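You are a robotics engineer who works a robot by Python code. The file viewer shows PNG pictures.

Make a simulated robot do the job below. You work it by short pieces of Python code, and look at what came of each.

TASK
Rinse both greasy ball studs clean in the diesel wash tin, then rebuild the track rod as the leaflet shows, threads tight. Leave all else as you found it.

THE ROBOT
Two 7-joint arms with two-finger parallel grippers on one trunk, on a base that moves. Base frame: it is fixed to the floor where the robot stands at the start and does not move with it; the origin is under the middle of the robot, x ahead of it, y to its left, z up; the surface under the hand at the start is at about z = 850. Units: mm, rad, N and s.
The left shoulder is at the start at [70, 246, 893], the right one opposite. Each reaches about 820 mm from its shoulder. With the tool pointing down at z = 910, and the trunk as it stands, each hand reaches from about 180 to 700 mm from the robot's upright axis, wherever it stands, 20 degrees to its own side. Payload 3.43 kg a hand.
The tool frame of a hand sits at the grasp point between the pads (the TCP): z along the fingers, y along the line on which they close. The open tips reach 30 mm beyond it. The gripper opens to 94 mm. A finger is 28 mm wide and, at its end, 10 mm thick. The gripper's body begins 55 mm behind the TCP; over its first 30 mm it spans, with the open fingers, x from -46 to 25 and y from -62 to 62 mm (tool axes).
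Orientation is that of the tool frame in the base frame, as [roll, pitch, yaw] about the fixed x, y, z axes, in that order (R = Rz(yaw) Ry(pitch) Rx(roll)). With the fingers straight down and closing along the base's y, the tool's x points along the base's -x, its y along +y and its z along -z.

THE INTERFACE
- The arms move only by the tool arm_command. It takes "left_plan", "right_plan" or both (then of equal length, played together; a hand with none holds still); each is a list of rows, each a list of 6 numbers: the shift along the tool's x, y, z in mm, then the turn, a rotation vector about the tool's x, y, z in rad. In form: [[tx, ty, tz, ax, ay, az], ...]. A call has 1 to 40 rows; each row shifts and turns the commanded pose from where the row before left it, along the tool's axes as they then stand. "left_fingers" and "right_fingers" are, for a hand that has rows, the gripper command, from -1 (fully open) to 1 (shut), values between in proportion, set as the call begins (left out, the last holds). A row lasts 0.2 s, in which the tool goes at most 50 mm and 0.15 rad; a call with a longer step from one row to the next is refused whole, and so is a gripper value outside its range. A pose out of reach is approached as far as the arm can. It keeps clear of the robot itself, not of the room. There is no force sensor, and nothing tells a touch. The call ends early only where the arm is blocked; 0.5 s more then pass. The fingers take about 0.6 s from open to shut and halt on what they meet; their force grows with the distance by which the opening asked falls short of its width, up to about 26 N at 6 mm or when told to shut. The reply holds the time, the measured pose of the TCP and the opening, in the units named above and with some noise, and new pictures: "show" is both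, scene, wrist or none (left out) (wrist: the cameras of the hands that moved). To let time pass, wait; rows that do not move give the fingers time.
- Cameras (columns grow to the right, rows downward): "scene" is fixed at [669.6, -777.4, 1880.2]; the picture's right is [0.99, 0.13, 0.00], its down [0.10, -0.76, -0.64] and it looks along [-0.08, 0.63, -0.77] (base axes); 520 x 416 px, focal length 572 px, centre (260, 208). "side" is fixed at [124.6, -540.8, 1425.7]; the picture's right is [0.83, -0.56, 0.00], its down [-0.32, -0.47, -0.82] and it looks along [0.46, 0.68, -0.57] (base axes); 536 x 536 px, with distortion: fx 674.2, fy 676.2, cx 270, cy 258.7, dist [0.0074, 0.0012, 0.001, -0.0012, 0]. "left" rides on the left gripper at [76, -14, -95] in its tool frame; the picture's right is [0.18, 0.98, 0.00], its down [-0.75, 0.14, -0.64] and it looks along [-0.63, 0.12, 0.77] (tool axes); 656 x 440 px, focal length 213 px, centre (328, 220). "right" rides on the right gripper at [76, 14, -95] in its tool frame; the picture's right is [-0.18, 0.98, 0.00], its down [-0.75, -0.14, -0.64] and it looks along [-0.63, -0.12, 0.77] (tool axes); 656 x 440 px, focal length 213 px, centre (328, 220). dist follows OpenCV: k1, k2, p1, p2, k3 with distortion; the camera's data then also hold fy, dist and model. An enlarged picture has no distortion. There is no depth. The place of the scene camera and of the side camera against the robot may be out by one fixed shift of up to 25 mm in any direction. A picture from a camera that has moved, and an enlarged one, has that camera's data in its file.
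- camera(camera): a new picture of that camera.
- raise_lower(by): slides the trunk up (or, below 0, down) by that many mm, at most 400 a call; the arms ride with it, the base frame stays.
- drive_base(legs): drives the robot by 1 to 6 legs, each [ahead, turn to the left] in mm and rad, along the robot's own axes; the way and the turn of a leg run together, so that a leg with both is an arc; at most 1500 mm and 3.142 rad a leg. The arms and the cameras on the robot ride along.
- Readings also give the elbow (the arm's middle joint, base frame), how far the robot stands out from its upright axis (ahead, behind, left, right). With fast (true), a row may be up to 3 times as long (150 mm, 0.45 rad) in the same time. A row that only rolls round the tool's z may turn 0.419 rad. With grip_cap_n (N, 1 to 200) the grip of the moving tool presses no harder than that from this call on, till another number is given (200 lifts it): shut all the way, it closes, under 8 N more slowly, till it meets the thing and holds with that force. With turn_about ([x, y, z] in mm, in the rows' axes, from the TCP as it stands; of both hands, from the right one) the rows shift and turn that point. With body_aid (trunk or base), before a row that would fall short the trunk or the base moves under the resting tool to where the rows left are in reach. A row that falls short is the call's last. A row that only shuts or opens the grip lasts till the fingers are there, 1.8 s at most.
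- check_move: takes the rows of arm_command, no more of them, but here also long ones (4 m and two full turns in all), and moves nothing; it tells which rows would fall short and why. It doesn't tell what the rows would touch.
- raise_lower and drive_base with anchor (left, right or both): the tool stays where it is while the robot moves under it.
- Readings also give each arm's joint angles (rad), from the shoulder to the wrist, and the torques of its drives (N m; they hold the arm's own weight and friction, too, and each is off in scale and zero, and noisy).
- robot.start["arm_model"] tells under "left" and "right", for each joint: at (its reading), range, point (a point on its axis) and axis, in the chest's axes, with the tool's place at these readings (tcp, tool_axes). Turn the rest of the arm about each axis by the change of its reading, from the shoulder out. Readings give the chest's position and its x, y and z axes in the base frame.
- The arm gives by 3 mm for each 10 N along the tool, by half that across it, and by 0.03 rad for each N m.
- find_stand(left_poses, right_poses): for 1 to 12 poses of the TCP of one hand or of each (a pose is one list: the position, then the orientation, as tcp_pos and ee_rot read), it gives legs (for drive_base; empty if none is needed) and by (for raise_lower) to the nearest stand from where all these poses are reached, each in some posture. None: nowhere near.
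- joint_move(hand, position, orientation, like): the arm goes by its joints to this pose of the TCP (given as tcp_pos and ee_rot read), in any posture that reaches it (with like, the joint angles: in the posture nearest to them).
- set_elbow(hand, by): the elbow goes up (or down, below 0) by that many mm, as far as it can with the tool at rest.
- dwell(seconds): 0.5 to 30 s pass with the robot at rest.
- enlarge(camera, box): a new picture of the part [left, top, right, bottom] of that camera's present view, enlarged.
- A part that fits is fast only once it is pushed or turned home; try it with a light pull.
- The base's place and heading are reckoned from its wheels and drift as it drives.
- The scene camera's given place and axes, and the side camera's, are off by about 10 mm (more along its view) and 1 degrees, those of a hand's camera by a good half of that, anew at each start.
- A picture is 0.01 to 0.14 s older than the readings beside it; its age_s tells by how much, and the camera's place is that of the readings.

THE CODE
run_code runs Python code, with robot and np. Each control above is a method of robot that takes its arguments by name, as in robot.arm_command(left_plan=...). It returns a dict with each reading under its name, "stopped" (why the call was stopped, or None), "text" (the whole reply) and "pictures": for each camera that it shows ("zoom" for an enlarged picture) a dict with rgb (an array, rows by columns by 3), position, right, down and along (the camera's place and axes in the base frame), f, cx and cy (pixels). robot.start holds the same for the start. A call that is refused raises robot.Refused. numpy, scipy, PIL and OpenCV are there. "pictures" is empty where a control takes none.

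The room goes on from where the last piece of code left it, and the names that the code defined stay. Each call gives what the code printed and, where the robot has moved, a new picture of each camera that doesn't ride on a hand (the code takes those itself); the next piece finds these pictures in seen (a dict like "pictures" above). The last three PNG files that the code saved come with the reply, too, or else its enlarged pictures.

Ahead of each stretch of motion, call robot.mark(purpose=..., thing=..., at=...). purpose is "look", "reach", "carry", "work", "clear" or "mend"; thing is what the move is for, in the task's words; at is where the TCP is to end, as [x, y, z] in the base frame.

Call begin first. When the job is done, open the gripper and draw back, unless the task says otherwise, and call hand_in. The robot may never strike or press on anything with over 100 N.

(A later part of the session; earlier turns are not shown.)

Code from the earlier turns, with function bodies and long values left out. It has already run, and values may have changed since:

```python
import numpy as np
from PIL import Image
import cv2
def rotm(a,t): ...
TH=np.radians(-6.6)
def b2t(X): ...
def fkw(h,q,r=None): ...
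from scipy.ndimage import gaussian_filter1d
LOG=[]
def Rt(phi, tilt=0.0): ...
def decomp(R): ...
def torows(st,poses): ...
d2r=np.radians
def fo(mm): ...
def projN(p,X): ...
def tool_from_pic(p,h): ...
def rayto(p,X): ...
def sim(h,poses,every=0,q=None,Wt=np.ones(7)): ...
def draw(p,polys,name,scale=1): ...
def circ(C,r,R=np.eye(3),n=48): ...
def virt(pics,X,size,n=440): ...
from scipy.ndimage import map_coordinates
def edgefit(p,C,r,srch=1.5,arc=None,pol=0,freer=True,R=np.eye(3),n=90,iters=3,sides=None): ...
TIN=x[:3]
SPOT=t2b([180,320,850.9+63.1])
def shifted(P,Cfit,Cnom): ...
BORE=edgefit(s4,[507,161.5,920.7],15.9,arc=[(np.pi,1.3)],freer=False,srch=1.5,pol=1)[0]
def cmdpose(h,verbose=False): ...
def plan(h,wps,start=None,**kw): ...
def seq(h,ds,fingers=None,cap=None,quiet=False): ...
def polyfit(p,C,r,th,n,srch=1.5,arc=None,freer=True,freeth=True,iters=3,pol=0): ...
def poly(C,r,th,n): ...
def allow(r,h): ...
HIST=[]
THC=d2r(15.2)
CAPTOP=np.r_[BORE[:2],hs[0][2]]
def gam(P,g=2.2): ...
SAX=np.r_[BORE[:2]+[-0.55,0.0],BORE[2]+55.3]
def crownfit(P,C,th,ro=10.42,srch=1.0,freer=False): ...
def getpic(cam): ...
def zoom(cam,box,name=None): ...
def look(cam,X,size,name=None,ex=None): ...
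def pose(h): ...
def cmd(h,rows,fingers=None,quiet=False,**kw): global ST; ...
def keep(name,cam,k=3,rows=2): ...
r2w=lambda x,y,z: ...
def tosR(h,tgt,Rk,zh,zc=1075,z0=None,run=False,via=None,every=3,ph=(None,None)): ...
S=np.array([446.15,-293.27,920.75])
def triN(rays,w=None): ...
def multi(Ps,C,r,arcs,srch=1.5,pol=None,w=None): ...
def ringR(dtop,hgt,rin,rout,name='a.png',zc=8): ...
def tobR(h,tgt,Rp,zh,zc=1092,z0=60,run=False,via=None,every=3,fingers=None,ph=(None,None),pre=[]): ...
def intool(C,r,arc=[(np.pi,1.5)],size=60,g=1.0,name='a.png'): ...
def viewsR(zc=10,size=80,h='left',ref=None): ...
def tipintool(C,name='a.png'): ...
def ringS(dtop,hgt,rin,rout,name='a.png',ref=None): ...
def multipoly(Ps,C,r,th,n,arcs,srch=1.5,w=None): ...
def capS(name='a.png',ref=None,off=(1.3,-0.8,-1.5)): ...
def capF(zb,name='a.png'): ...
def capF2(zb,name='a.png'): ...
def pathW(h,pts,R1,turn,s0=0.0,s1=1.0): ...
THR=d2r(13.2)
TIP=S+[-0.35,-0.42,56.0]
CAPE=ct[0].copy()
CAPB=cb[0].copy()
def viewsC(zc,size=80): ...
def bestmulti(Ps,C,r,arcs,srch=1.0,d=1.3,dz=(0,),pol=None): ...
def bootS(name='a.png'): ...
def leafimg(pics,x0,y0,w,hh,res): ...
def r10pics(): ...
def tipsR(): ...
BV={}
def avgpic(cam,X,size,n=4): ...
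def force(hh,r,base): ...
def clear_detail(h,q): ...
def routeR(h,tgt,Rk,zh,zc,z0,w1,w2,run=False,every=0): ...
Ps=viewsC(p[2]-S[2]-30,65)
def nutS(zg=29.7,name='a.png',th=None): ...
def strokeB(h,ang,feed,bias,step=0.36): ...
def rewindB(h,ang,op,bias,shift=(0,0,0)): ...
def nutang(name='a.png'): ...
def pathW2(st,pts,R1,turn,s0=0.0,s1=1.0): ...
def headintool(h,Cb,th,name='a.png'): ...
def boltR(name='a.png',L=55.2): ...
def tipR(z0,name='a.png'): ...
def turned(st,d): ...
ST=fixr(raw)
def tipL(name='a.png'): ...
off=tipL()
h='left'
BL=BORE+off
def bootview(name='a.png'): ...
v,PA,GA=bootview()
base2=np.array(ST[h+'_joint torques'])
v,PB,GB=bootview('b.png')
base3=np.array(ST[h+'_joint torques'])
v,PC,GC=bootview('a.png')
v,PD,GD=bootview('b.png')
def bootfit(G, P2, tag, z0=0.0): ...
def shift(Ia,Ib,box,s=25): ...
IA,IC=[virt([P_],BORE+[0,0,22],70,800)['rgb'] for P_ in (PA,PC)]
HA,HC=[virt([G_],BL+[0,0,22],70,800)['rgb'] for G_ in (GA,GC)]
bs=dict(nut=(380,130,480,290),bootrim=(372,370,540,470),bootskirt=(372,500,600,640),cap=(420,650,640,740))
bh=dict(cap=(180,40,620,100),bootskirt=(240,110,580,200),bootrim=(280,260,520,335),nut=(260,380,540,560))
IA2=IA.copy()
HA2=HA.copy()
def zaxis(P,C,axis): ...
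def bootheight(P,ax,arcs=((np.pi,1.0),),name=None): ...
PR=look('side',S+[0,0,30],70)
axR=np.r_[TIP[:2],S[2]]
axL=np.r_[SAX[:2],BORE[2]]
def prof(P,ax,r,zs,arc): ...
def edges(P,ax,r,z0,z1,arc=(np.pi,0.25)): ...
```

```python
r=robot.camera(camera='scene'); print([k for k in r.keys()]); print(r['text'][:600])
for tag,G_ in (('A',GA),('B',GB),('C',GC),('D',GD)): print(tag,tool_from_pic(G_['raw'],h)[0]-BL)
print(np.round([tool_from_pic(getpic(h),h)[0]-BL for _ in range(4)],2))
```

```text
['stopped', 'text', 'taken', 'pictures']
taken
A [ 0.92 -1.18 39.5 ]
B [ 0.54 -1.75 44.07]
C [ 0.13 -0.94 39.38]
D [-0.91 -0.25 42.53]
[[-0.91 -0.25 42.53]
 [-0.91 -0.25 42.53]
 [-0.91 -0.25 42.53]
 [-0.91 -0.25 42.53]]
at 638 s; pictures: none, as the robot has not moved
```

```python
EXP=[]
def meas(tag):
    P2=gam(look('scene',BORE+[0,0,25],75),1.4); G=gam(look('left',BL+[0,0,25],85),1.3)
    I=virt([P2],BORE+[0,0,22],70,800)['rgb']; Gv=dict(G)
    for k in ('position','right','down','along'): pass
    H=virt([G],BL+[0,0,22],70,800)['rgb']
    s1=shift(IA,I,bs['bootrim'],40); c=shift(HA,H,(180,45,620,100),40); b=shift(HA,H,(280,135,540,215),40); n=shift(HA,H,bh['nut'],40)
    print(tag,'scene boot',np.round(np.array(s1[:2])/11.43,2),s1[2],'| hand boot-cap',np.round((np.array(b[:2])-c[:2])/11.43,2),b[2],c[2],'| tcp',np.round(np.array(ST[h+'_tcp_pos'])-BL,2),'fk',np.round(fkw(h,ST[h+'_joint angles'])[0]-BL,2),'F',force(h,ST,base3)[0])
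    EXP.append((tag,P2,G,I,H)); return I,H
seq(h,[[0.4,-0.3,4],[0,0,4],[0,0,1.9]],quiet=True); print('top',np.array(ST[h+'_tcp_pos'])-BL)
seq(h,[[0,0,-3.5],[0,0,-4],[0,0,-3.5],[0,0,-1.8],[0,0,-1.0]],quiet=True); meas('touch cmd39.5')
seq(h,[[0,0,-3],[0,0,-3.5],[0,0,-3],[0,0,0]],quiet=True); meas('press cmd30')
seq(h,[[0,0,3.5],[0,0,3.5],[0,0,2.6]],quiet=True); meas('unload cmd39.6')
Image.fromarray(np.vstack([np.hstack([cv2.resize(e[k],(640,640)) for e in EXP]) for k in (3,4)])).save('a.png')
```

```text
top [-0.41  0.4  53.51]
touch cmd39.5 scene boot [-0.04 -0.35] 0.95 | hand boot-cap [-0.43  0.27] 0.96 0.97 | tcp [-0.61 -0.   39.91] fk [-0.83 -0.36 39.84] F [ 0.3 -0.7 -2.7]
press cmd30 scene boot [0.05 0.77] 0.95 | hand boot-cap [-0.46 -0.3 ] 0.94 0.98 | tcp [-0.51 -0.7  40.31] fk [-0.35 -1.44 39.21] F [  0.7  -4.3 -25.2]
unload cmd39.6 scene boot [0.06 0.73] 0.95 | hand boot-cap [-0.44 -0.31] 0.92 0.98 | tcp [-0.32 -0.8  40.31] fk [-0.9  -0.57 38.92] F [ 0.2 -2.5  4.5]
at 642 s; pictures: scene, side, a.png
```

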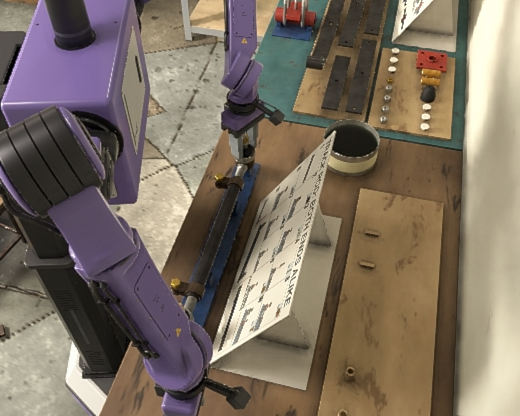

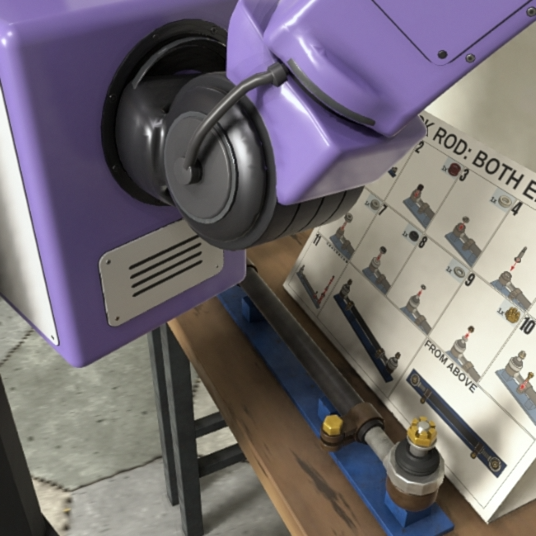

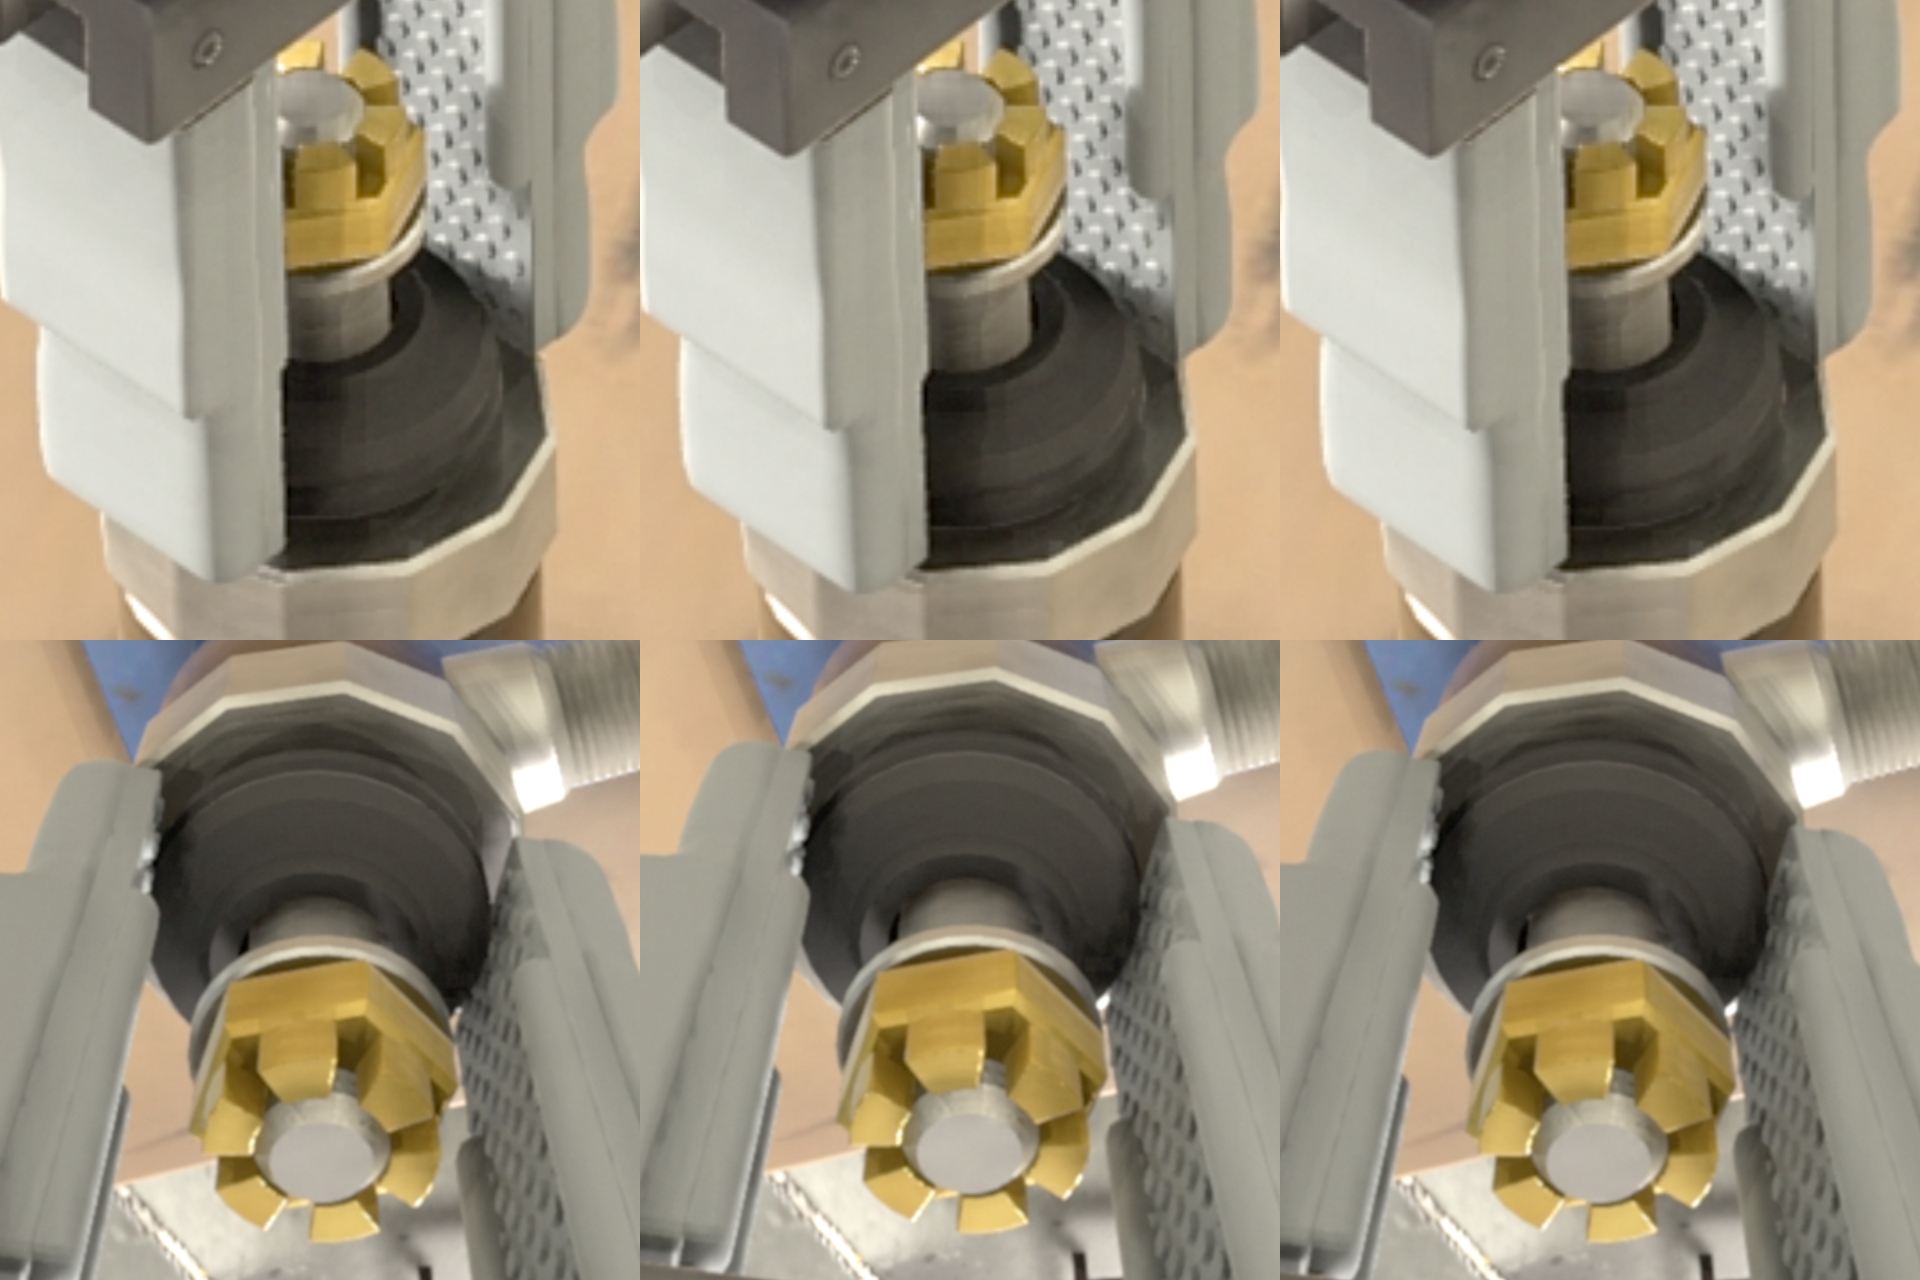

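```python
seq(h,[[0,0,0.8],[0,0,0.7]],quiet=True); I,H=meas('pull cmd41.1')
Image.fromarray(np.hstack([I,H])).save('a.png'); print(np.array(ST[h+'_joint torques']),base3,base2)
```

```text
pull cmd41.1 scene boot [-0.03 -1.05] 0.89 | hand boot-cap [0.01 0.52] 0.94 0.94 | tcp [-0.23 -2.4  42.91] fk [-0.7  -0.93 42.4 ] F [-0.  -0.3  0.6]
[12.12 -0.66  6.39 -0.93 -0.15 -0.1   0.  ] [11.46 -1.04  6.34 -1.38 -0.06 -0.18  0.  ] [10.82 -1.33  6.01 -1.02 -0.16  0.01  0.01]
at 643 s; pictures: scene, side, a.png
```

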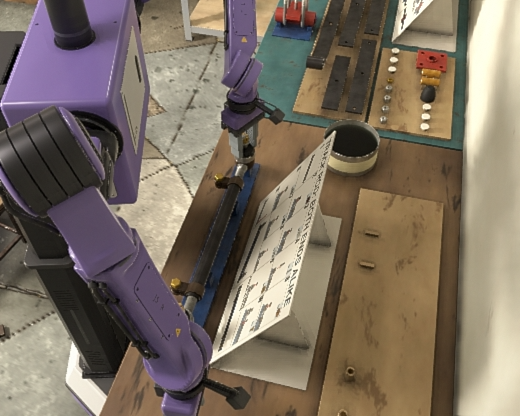

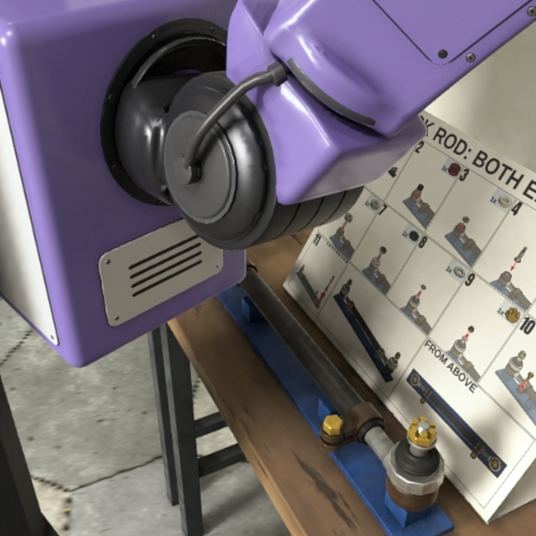

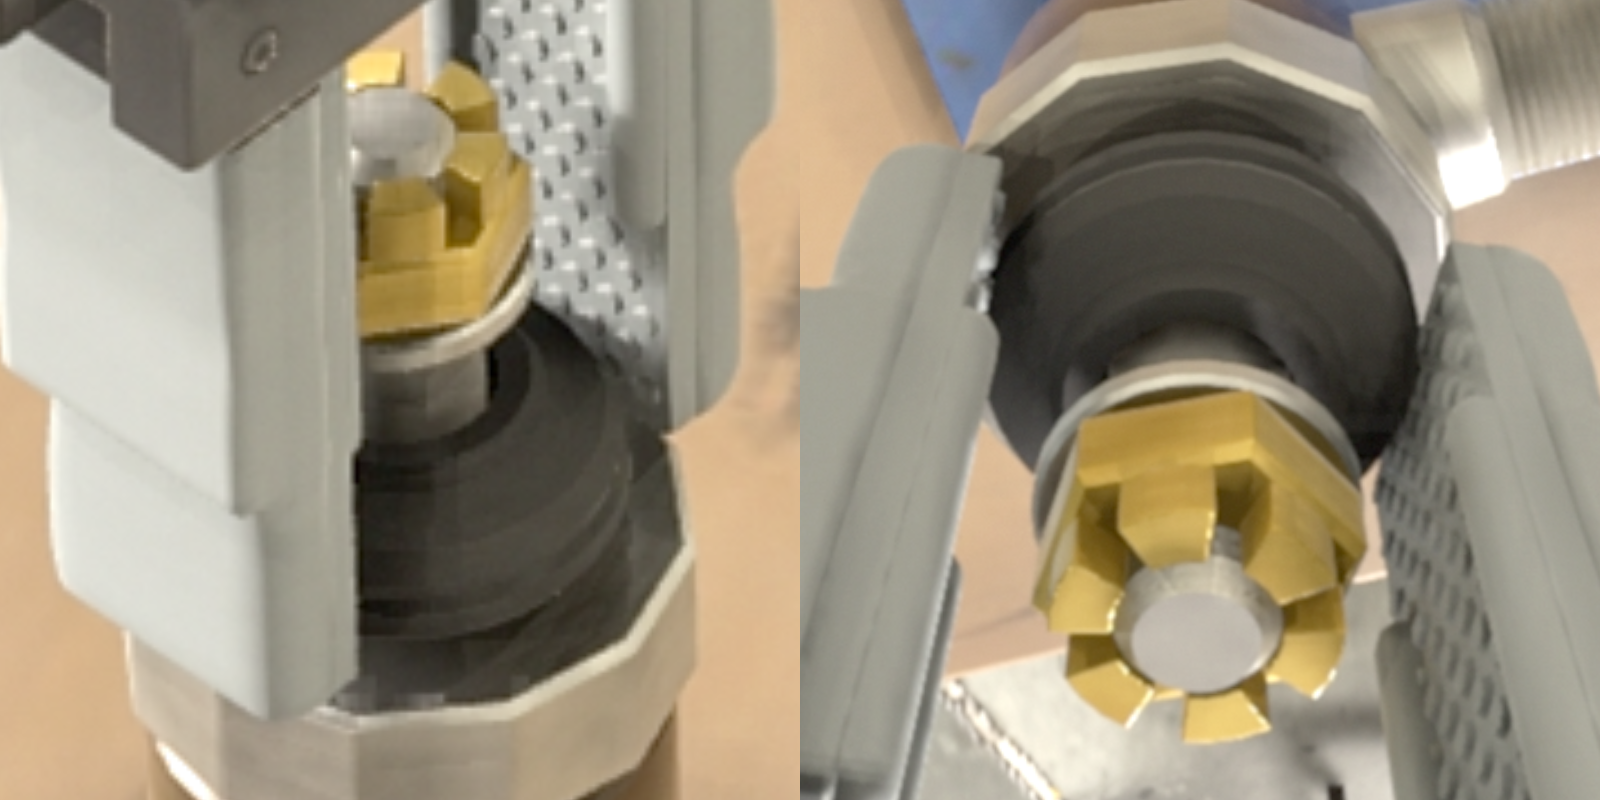

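```python
b0=np.mean([LOG[i][3]['left_joint torques'] for i in (185,186,187,188)],axis=0)
for i in range(180,193): print(i,np.round(np.sum(LOG[i][1],axis=0)[:3],1),len(LOG[i][1]),LOG[i][2],np.round(np.array(LOG[i][3]['left_tcp_pos'])-S,1),np.round(fkw('left',LOG[i][3]['left_joint angles'],LOG[i][3])[0]-S,1),LOG[i][3]['left_opening'],force('left',LOG[i][3],b0)[0],LOG[i][3]['t'])
b0=np.mean([LOG[i][3]['right_joint torques'] for i in (69,70)],axis=0)
for i in range(69,81): print(i,np.round(np.sum(LOG[i][1],axis=0)[:3],1),len(LOG[i][1]),LOG[i][2],np.round(np.array(LOG[i][3]['right_tcp_pos'])-BORE,1),np.round(fkw('right',LOG[i][3]['right_joint angles'],LOG[i][3])[0]-BORE,1),LOG[i][3]['right_opening'],force('right',LOG[i][3],b0)[0],LOG[i][3]['t'])
for n in ('BV','LI','WS','PL','HIST','REFS'):
    x=globals()[n]; print(n,type(x),(list(x.keys()) if isinstance(x,dict) else len(x) if hasattr(x,'__len__') else x))
PRh=look('right',S+[0,0,25],90)
Image.fromarray(np.hstack([virt([gam(PRh,1.5)],S+[0,0,22],75,640)['rgb'],virt([gam(Ps[1],1.5)],S+[0,0,22],75,640)['rgb'],virt([gam(PR,1.5)],S+[0,0,22],75,640)['rgb']])).save('a.png')
```

```text
180 [-3.  -0.2 27. ] 5 None [-2.2 -0.8 69.7] [-2.1 -0.5 69.7] 38.2 [1.9 1.3 1.1] 477.9
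181 [ 1.1 -0.  30. ] 6 None [-1.5 -0.7 41. ] [-0.8  0.2 40.7] 38.2 [-2.1  0.2 -4.7] 479.9
182 [-0. -0.  7.] 3 None [-1.1  0.5 40. ] [-1.8  0.7 40.6] 38.3 [ -2.8  -3.  -24.1] 480.7
183 [-0.   0.  -7.5] 2 None [-1.   0.4 39.9] [-2.6  0.4 39.3] 38.3 [-1.1  0.1 -1.2] 481.3
184 [-0.   0.  -3.5] 2 None [-2.2  0.1 42.7] [-2.1  0.2 42.5] 38.3 [0.8 0.6 1.3] 482.2
185 [  0.5  -0.5 -49. ] 6 None [-2.2 -0.7 93.4] [-3.6 -0.2 91.5] 38.2 [-1.   1.5  2.4] 483.7
186 [ 0.7  1.5 14.7] 3 None [-1.9  1.4 78.9] [-1.9  0.2 79.5] 38.2 [-0.7  0.7  0.1] 484.6
187 [-1.2 -0.2 21.3] 3 None [-1.4  1.1 56.6] [-1.9  0.4 57.3] 38.2 [ 1.6 -0.4 -0.5] 485.8
188 [ 0.1 -0.4 12.9] 3 None [-1.9 -0.5 43.3] [-1.8 -0.8 43.6] 38.2 [ 0.2 -1.9 -2.5] 486.9
189 [ 0.8 -0.  10.7] 4 None [-0.2  1.1 39.9] [-1.3 -0.7 40. ] 38.2 [ -4.5   0.3 -17.8] 487.9
190 [ -0.   0. -10.] 3 None [-0.2  0.9 40. ] [-1.4  0.7 40.3] 38.2 [-2.   0.4 11.2] 488.7
191 [0 0 0] 1 -0.06382978723404253 [-1.4 -1.  43.7] [-0.3 -1.7 43.2] 50.2 [-0.6  1.3 -0.2] 489.7
192 [173.8 482.9  58.6] 28 None [373.8 351.3 -16.6] [373.2 351.  -16. ] 50.2 [-3.8  4.4 28.1] 495.7
69 [ 631.6    2.  -123.7] 27 None [-0.3  0.8 92.1] [-0.5  0.6 91.5] 37.8 [ 0.2  0.4 -1. ] 196.5
70 [ 1.4  0.1 20. ] 4 None [-0.6  2.8 72.6] [-1.8  2.5 71.6] 37.8 [-0.2 -0.4  1.1] 197.8
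71 [-0.8  0.9 35. ] 7 None [-1.   1.9 37.9] [-0.6  2.3 38.6] 37.8 [-2.9 -2.5 -0.5] 199.4
72 [ 0.1 -0.5  4.5] 2 None [-1.   1.8 37.7] [-0.2  2.2 38.7] 37.8 [ -3.5  -0.8 -17. ] 200.2
73 [-0.   0.  -6.5] 2 None [-0.8  1.9 37.7] [ 1.5  2.3 38. ] 37.8 [-1.4 -3.4  3.8] 200.8
74 [0 0 0] 1 0.0 [-0.5  0.9 40.1] [-1.   1.6 41.3] 46.9 [ 0.3 -0.8  1.1] 201.6
75 [-0.9  0.5 -3. ] 1 None [ 0.4  1.5 41.5] [-0.7  0.6 43.3] 46.9 [-0.  -1.4  2.4] 202.1
76 [-0. -0.  7.] 4 1 [ 0.7  0.5 41.6] [ 0.5  0.8 42.5] 37.7 [ -3.8   1.4 -21.6] 203.4
77 [-0.  -0.   4.5] 2 None [ 0.3  0.7 40.8] [ 0.2  1.9 40.5] 37.9 [ -2.    3.4 -27.2] 204.0
78 [ 0.  0. -9.] 2 None [ 0.3  0.7 40.7] [ 0.6  0.  41.4] 37.5 [-2.  -0.3 -1.5] 204.7
79 [0 0 0] 1 0.021276595744680882 [-0.5  0.7 39.4] [ 0.5  0.1 40.9] 45.7 [-0.2 -1.2  0.2] 205.4
80 [-157.8  263.4   53.7] 14 0.19148936170212771 [312.  -45.8 -13.7] [310.9 -46.7 -14.6] 37.3 [-2.4  1.6 11.6] 208.6
BV <class 'dict'> [('L', 'scene'), ('L', 'side'), ('R', 'scene'), ('R', 'side')]
LI <class 'list'> 3
WS <class 'numpy.ndarray'> 3
PL <class 'dict'> ['position', 'right', 'down', 'along', 'f', 'cx', 'cy', 'age_s', 'rgb', 'raw']
HIST <class 'list'> 8
REFS <class 'dict'> ['scene', 'side']
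at 643 s; pictures: a.png
```

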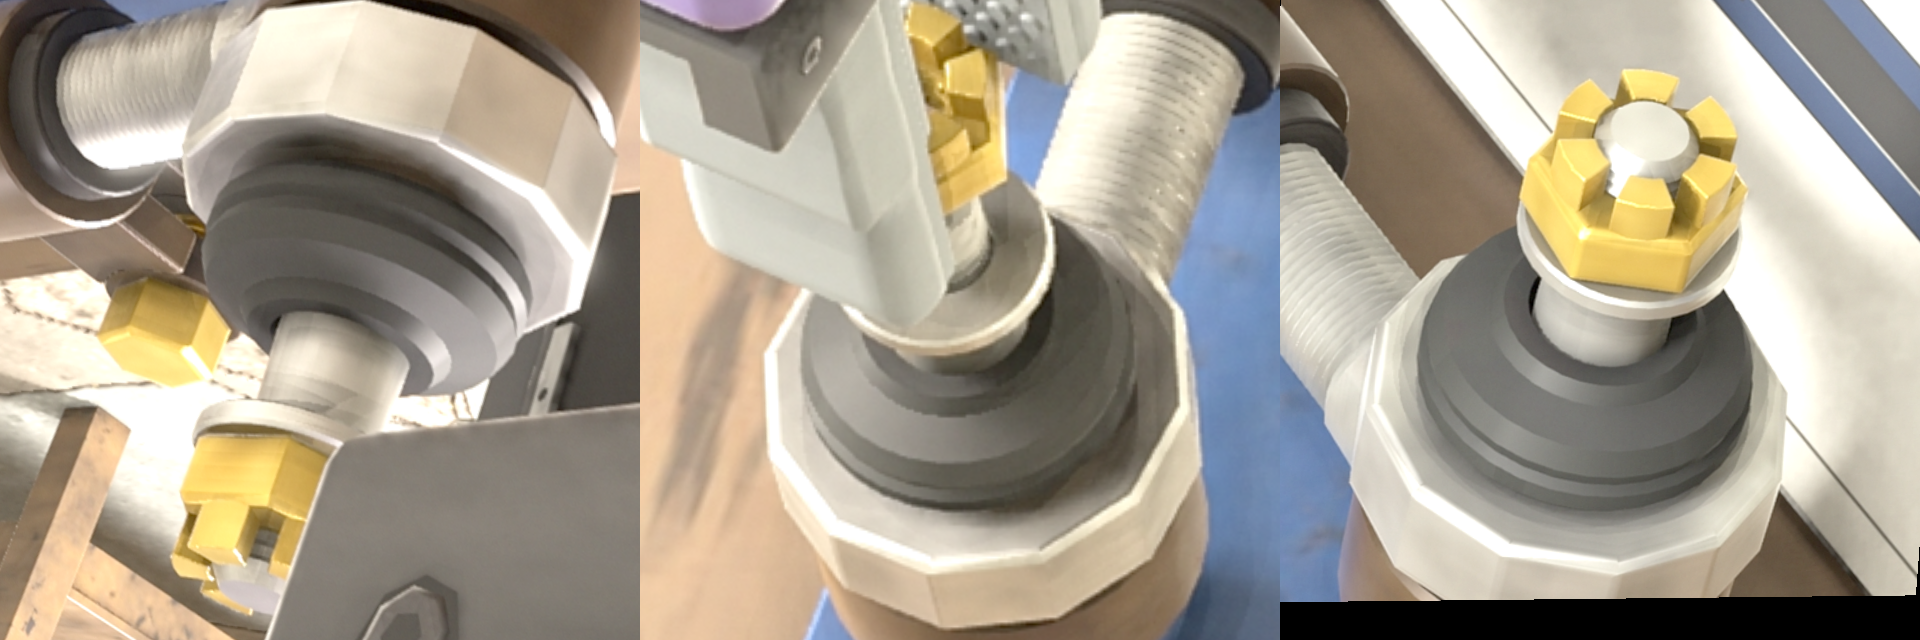

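```python
PRn=look('side',S+[0,0,20],70)
def vv(P_,ax): return virt([P_],ax+[0,0,22],70,800)['rgb']
a,b=vv(BV[('R','side')],S),vv(PRn,S); c,d=vv(BV[('L','scene')],BORE),IA
print('R side then->now boot',shift(a,b,(200,420,560,600)),'rim',shift(a,b,(300,350,520,470)),'cap',shift(a,b,(200,660,560,750)))
print('L scene then->A boot',shift(c,d,bs['bootrim']),'cap',shift(c,d,bs['cap']))
e,f_=vv(BV[('R','scene')],S),vv(Ps[1],S); print('R scene then->nut time',shift(e,f_,(260,470,560,620)),shift(e,f_,(250,660,560,750)))
Image.fromarray(np.vstack([np.hstack([cv2.resize(x,(640,640)) for x in (a,b,e)]),np.hstack([cv2.resize(x,(640,640)) for x in (c,d,vv(BV[('L','side')],BORE))])])).save('a.png')
for k,v_ in BV.items(): print(k,v_.get('age_s'),v_['rgb'].shape)
print([(type(x),len(x)) for x in HIST][:3])
z=zoom('side',[330,190,536,396],'b.png')
```

```text
R side then->now boot (np.float64(0.4), np.float64(0.0), 0.98) rim (np.float64(0.2), np.float64(0.7), 0.67) cap (np.float64(0.3), np.float64(-0.1), 1.0)
L scene then->A boot (np.float64(1.7), np.float64(-0.3), 0.91) cap (np.float64(0.9), np.float64(-1.0), 0.88)
R scene then->nut time (np.float64(-0.3), np.float64(0.0), 0.92) (np.float64(-0.2), np.float64(-0.1), 0.99)
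('L', 'scene') 0.035 (416, 520, 3)
('L', 'side') 0.041 (536, 536, 3)
('R', 'scene') 0.035 (416, 520, 3)
('R', 'side') 0.041 (536, 536, 3)
[(<class 'numpy.ndarray'>, 420), (<class 'numpy.ndarray'>, 420), (<class 'numpy.ndarray'>, 420)]
at 643 s; pictures: a.png, b.png
```

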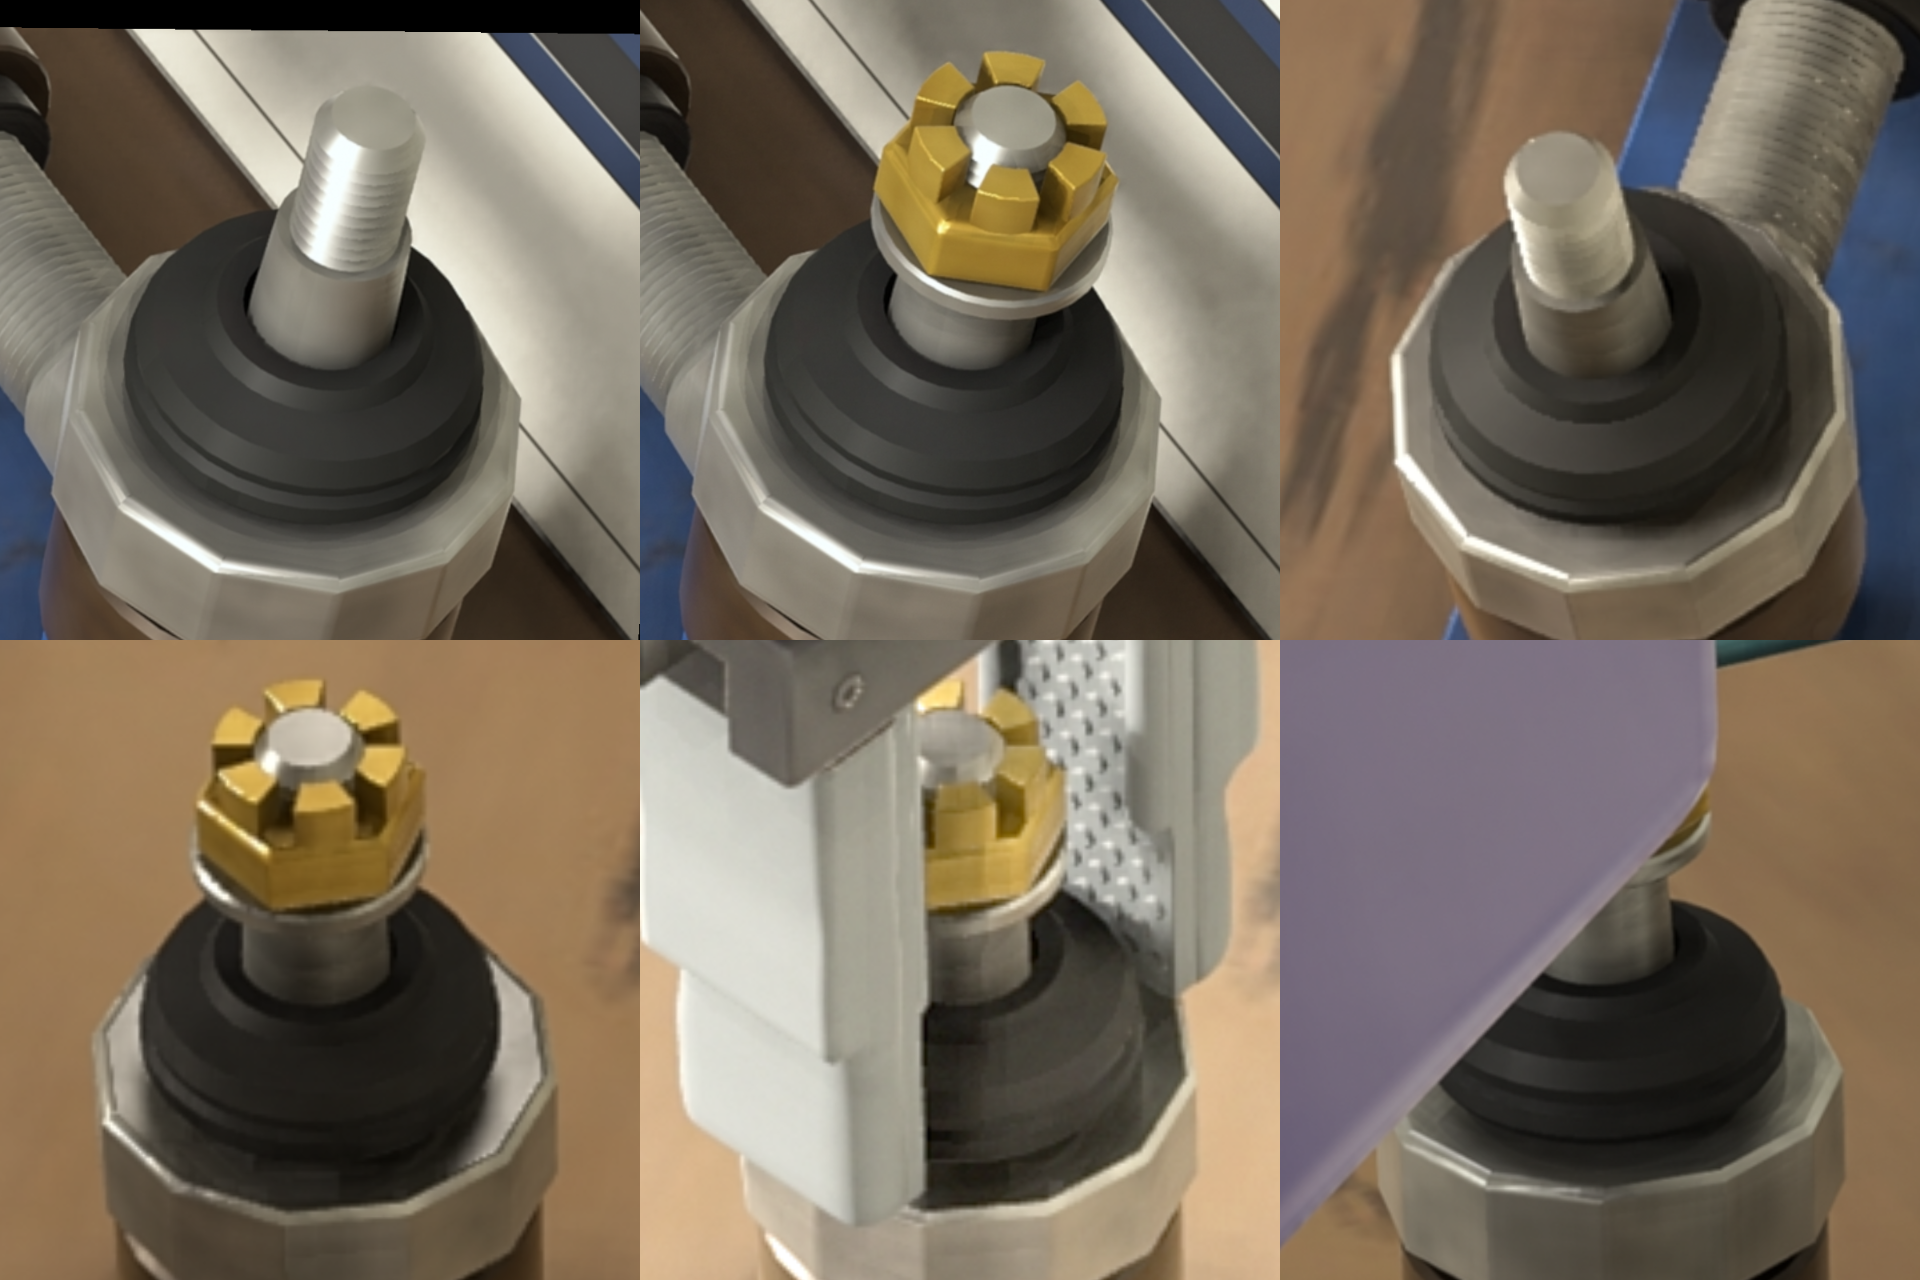

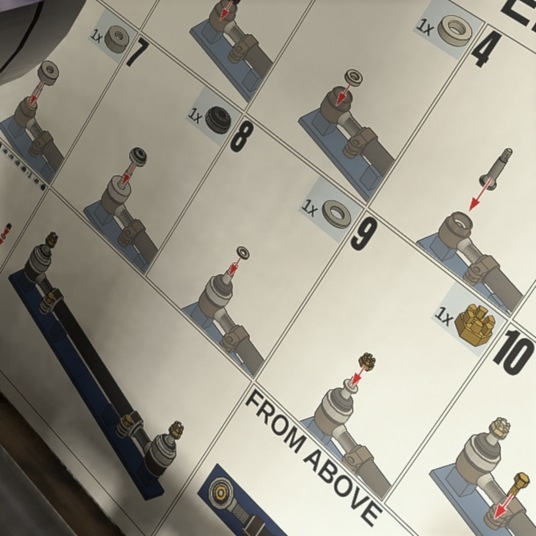

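```python
def regcap(P_,C,th,arc=(np.pi,1.0),rng=(-0.8,0,0.8)):
    G=gam(P_,1.0); c=[polyfit(G,C+[dx,dy,0],24.8,th,12,arc=[arc],srch=0.7,freer=False,freeth=False) for dx in rng for dy in rng]
    f=max(c,key=lambda a:a[3]); return shifted(P_,f[0],C),np.round(f[0]-C,2),round(f[3],2)
CR=S+[0,0,-8.0]; CL_=BORE+[0,0,-8.0]
sets={'R':([BV[('R','scene')],BV[('R','side')],PRh],CAPB,THR),'L':([BV[('L','scene')],BV[('L','side')]],BORE+[0,0,-8.0],THC)}
ims=[]
for k,(Pv,C,th) in sets.items():
    for P_ in Pv:
        ax=np.r_[C[:2],C[2]+8]
        ims.append(draw(virt([gam(P_,1.6)],ax+[0,0,14],62,640),[(poly(C,24.8,th,12),(0,255,0)),(poly(C+[0,0,15.25],24.8,th,12),(0,255,0)),(circ(ax+[0,0,23.6],8.5),(0,255,255)),(circ(ax+[0,0,10.6],19.9),(255,0,255))],'tmp.jpg'))
ims.append(draw(virt([gam(EXP[1][1],1.2)],BORE+[0,0,14],62,640),[(poly(CL_,24.8,THC,12),(0,255,0)),(poly(CL_+[0,0,15.25],24.8,THC,12),(0,255,0)),(circ(BORE+[0,0,23.6],8.5),(0,255,255)),(circ(BORE+[0,0,10.6],19.9),(255,0,255))],'tmp.jpg'))
Image.fromarray(np.vstack([np.hstack(ims[:3]),np.hstack(ims[3:])])).save('a.png')
```

```text
at 643 s; pictures: a.png
```

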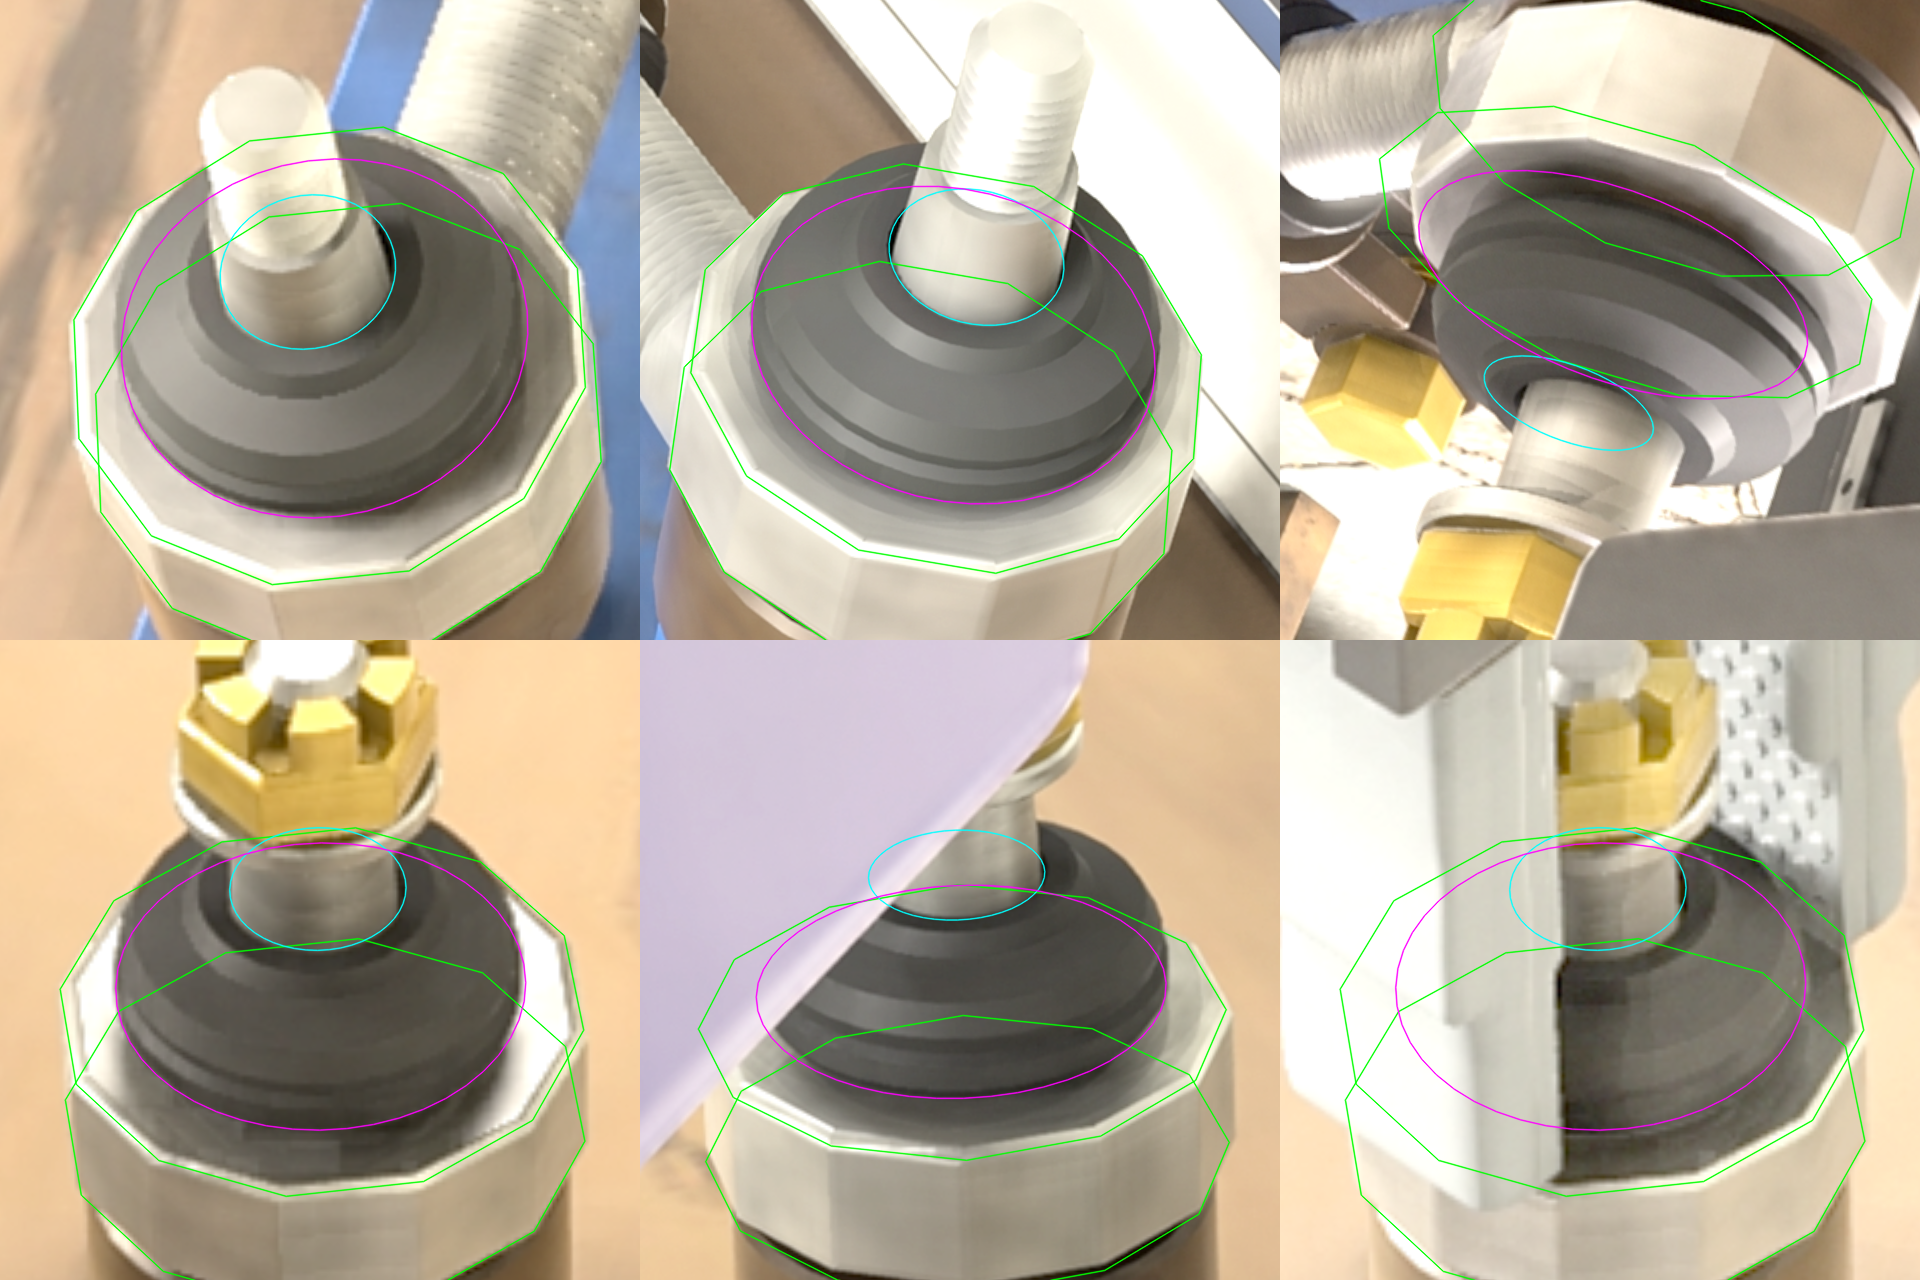

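```python
h='left'
print('TIN',TIN,b2t(np.r_[TIN[:2],850]) if hasattr(TIN,'__len__') else '', 'SPOT',SPOT)
SL=SAX+off
def nutL(zb,name='a.png',th0=None,cam2='scene'):
    """zb: expected height of the hexagon's lower edge over the stud tip"""
    p,R=pose(h); C=SL+[0,0,zb]; P=look(h,C+[0,0,7],55); G=gam(P,1.3); pp,Rr=tool_from_pic(P['raw'],h); thh=decomp(Rr)[0]+np.pi/2
    C0=np.r_[p[:2]*0.5+pp[:2]*0.5,pp[2]-(p[2]-0.7-C[2])]
    ths=[thh+d2r(a) for a in (-20,0,20)] if th0 is None else [th0]
    c=[polyfit(G,C0+[dx,dy,0],11.0,t_,6,arc=[(np.pi,1.0)],srch=0.8,freer=False) for dx in (-2,-1,0,1,2) for dy in (-2,-1,0,1,2) for t_ in ths]
    c=[(x,crownfit(G,x[0]+[0,0,12.7],x[2],srch=0.7)) for x in sorted(c,key=lambda a:-a[3])[:25]]
    b,cf=max(c,key=lambda a:a[0][3]+a[1][2]-0.3*np.linalg.norm(a[0][0][:2]-a[1][0][:2]))
    ang=round(np.degrees((b[2]-thh+np.pi/6)%(np.pi/3)-np.pi/6),1)
    print('hex in tool',np.round((b[0]-pp)@Rr,2),round(b[3],2),'crown',np.round((cf[0]-pp)@Rr,2),round(cf[2],2),'angle vs hand',ang,'abs',round(np.degrees(b[2])%60,1),'| tcp',np.round(p-SL,2),'cmd',np.round(cmdpose(h)[0]-SL,2))
    P2=gam(look(cam2,SAX+[0,0,zb+5],55),1.2)
    ims=[draw(virt([G],C+[0,0,5],52,600),[(poly(*b[:3],6),(0,255,255)),(circ(cf[0],10.42),(255,0,255))],'tmp.jpg'),draw(virt([P2],SAX+[0,0,-8],52,600),[(poly(SAX+[0,0,zb],11,b[2],6),(0,255,255)),(circ(SAX+[0,0,zb+12.7],10.42),(255,0,255))],'tmp.jpg')]
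    Image.fromarray(np.hstack(ims)).save(name); return (b[0]-pp)@Rr,ang,b[2]
v,ang,thn=nutL(-14.2)
print(allow(ST,h)); p,R=pose(h)
for dphi in (ang-30,ang+30):
    Rn=rotm([0,0,1],d2r(dphi))@R; print('dphi',dphi); pn=SL+[0,0,18.5]
    q=sim(h,[(p+(pn-p)*s,rotm([0,0,1],d2r(dphi*s))@R) for s in np.linspace(0,1,5)])
    q=sim(h,[(pn,Rn@rotm([0,0,1],-a)) for a in np.linspace(0,d2r(300),16)],5,q=q)
```

```text
TIN [758.28 246.01 919.67] [331.93 361.83 850.  ] SPOT [602.55 221.92 914.  ]
hex in tool [ 0.05 -0.11  0.64] 0.89 crown [ -0.32   0.08 -12.06] 1.0 angle vs hand -6.5 abs 47.1 | tcp [  0.49  -1.24 -12.86] cmd [  0.04  -0.95 -12.54]
[1.047, -6.109]
dphi -36.5
  sim 4 [ 93. 249. 994.] psi 61 [ 2.12  0.67  0.84  2.37 -1.18 -1.2  -2.71] (116, 448) err 0.0
  worst clear [81, 416] limit margin 0.15
  sim 0 [ 93. 249. 994.] psi 61 [ 2.12  0.67  0.84  2.37 -1.18 -1.2  -2.71] (116, 448) err 0.0
  sim 5 [ 93. 249. 994.] psi 45 [ 2.33  0.47  0.66  2.37 -1.1  -0.92 -1.09] (98, 419) err 0.0
  sim 10 [ 93. 249. 994.] psi 21 [ 2.56  0.12  0.49  2.37 -0.78 -0.53  0.28] (137, 454) err 0.0
  sim 15 [ 93. 249. 994.] psi 2 [ 2.7  -0.17  0.41  2.37 -0.01 -0.36  1.3 ] (97, 451) err 0.0
  worst clear [97, 407] limit margin 0.15
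dphi 23.5
  sim 4 [ 93. 249. 994.] psi 53 [ 2.23  0.58  0.75  2.37 -1.15 -1.07 -1.72] (105, 407) err 0.0
  worst clear [81, 407] limit margin 0.15
  sim 0 [ 93. 249. 994.] psi 53 [ 2.23  0.58  0.75  2.37 -1.15 -1.07 -1.72] (105, 407) err 0.0
  sim 5 [ 93. 249. 994.] psi 33 [ 2.46  0.3   0.56  2.37 -0.98 -0.72 -0.19] (111, 449) err 0.0
  sim 10 [ 93. 249. 994.] psi 9 [ 2.65 -0.05  0.43  2.37 -0.39 -0.4   0.94] (105, 457) err 0.0
  sim 15 [ 93. 249. 994.] psi -6 [ 2.76 -0.29  0.39  2.37  0.43 -0.38  1.96] (116, 448) err 0.0
  worst clear [97, 407] limit margin 0.11
at 643 s; pictures: a.png
```

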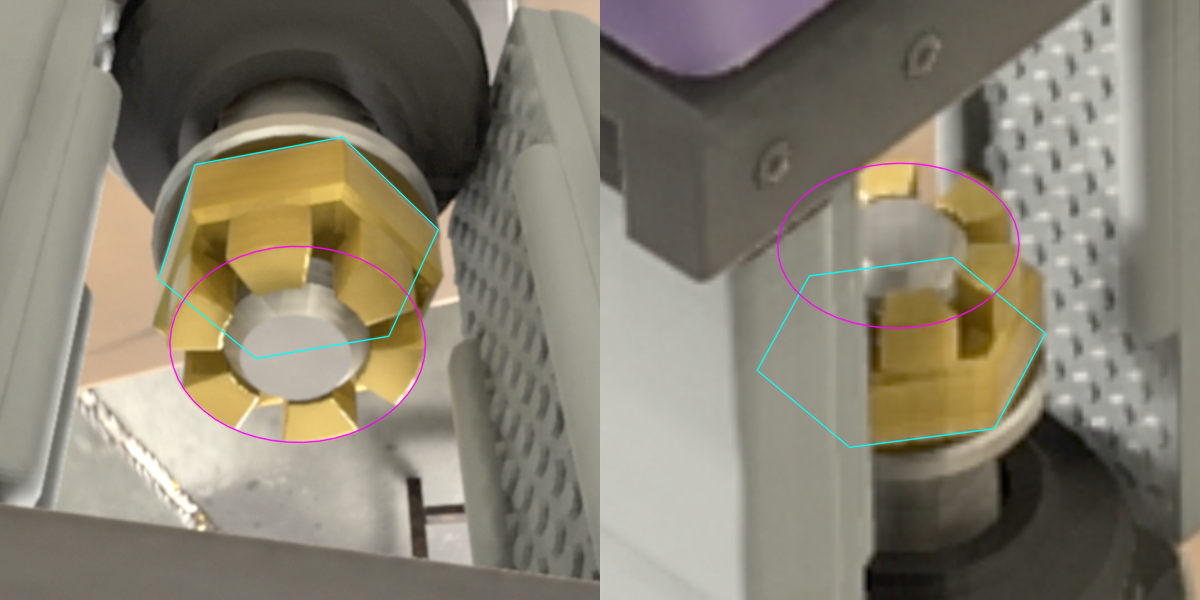

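```python
robot.mark(purpose='mend',thing='castle nut (left end), off to refit the boot',at=[float(SL[0]),float(SL[1]),float(SL[2]+18.5)])
seq(h,[[0,0,-1.6]],quiet=True)
p,R=cmdpose(h); Rn=Rt(decomp(R)[0]-TH+d2r(-36.5)); pn=SL+np.array([0.2,-1.0,18.4])
st,ps=plan(h,[(np.r_[p[:2],p[2]+8],R),(pn,Rn)],blend=3,v=14,acc=7,w=0.14); rows=torows(st,ps); print(len(rows))
r=cmd(h,[[0,0,0,0,0,0]]+rows,fo(45)); cmdpose(h,True); print(allow(ST,h))
v,ang,thn=nutL(-14.2,th0=thn)
```

```text
7
t=645.8 left p=[508.26 161.32 993.11] tab=[ 93.3 249.  993.1] phi=113.7 tilt=[ 0.15 -0.05] open=45.2 q=[ 2.1   0.67  0.85  2.37 -1.19 -1.21 -2.71] psi=61 clr=(115, 448) chestz=1248.62 tq=[11.5  -0.84  6.18 -1.14 -0.16 -0.04  0.04] stop=None
actual-cmd [ 0.22  0.25 -1.19] [ 0.05  0.71 -2.83]
[0.349, -6.283]
hex in tool [ 0.81 -0.09 30.62] 0.89 crown [ 0.74 -0.11 17.92] 1.0 angle vs hand -30.0 abs 47.1 | tcp [ 0.4  -0.67 17.12] cmd [ 0.18 -0.92 18.31]
at 646 s; pictures: scene, side, a.png
```

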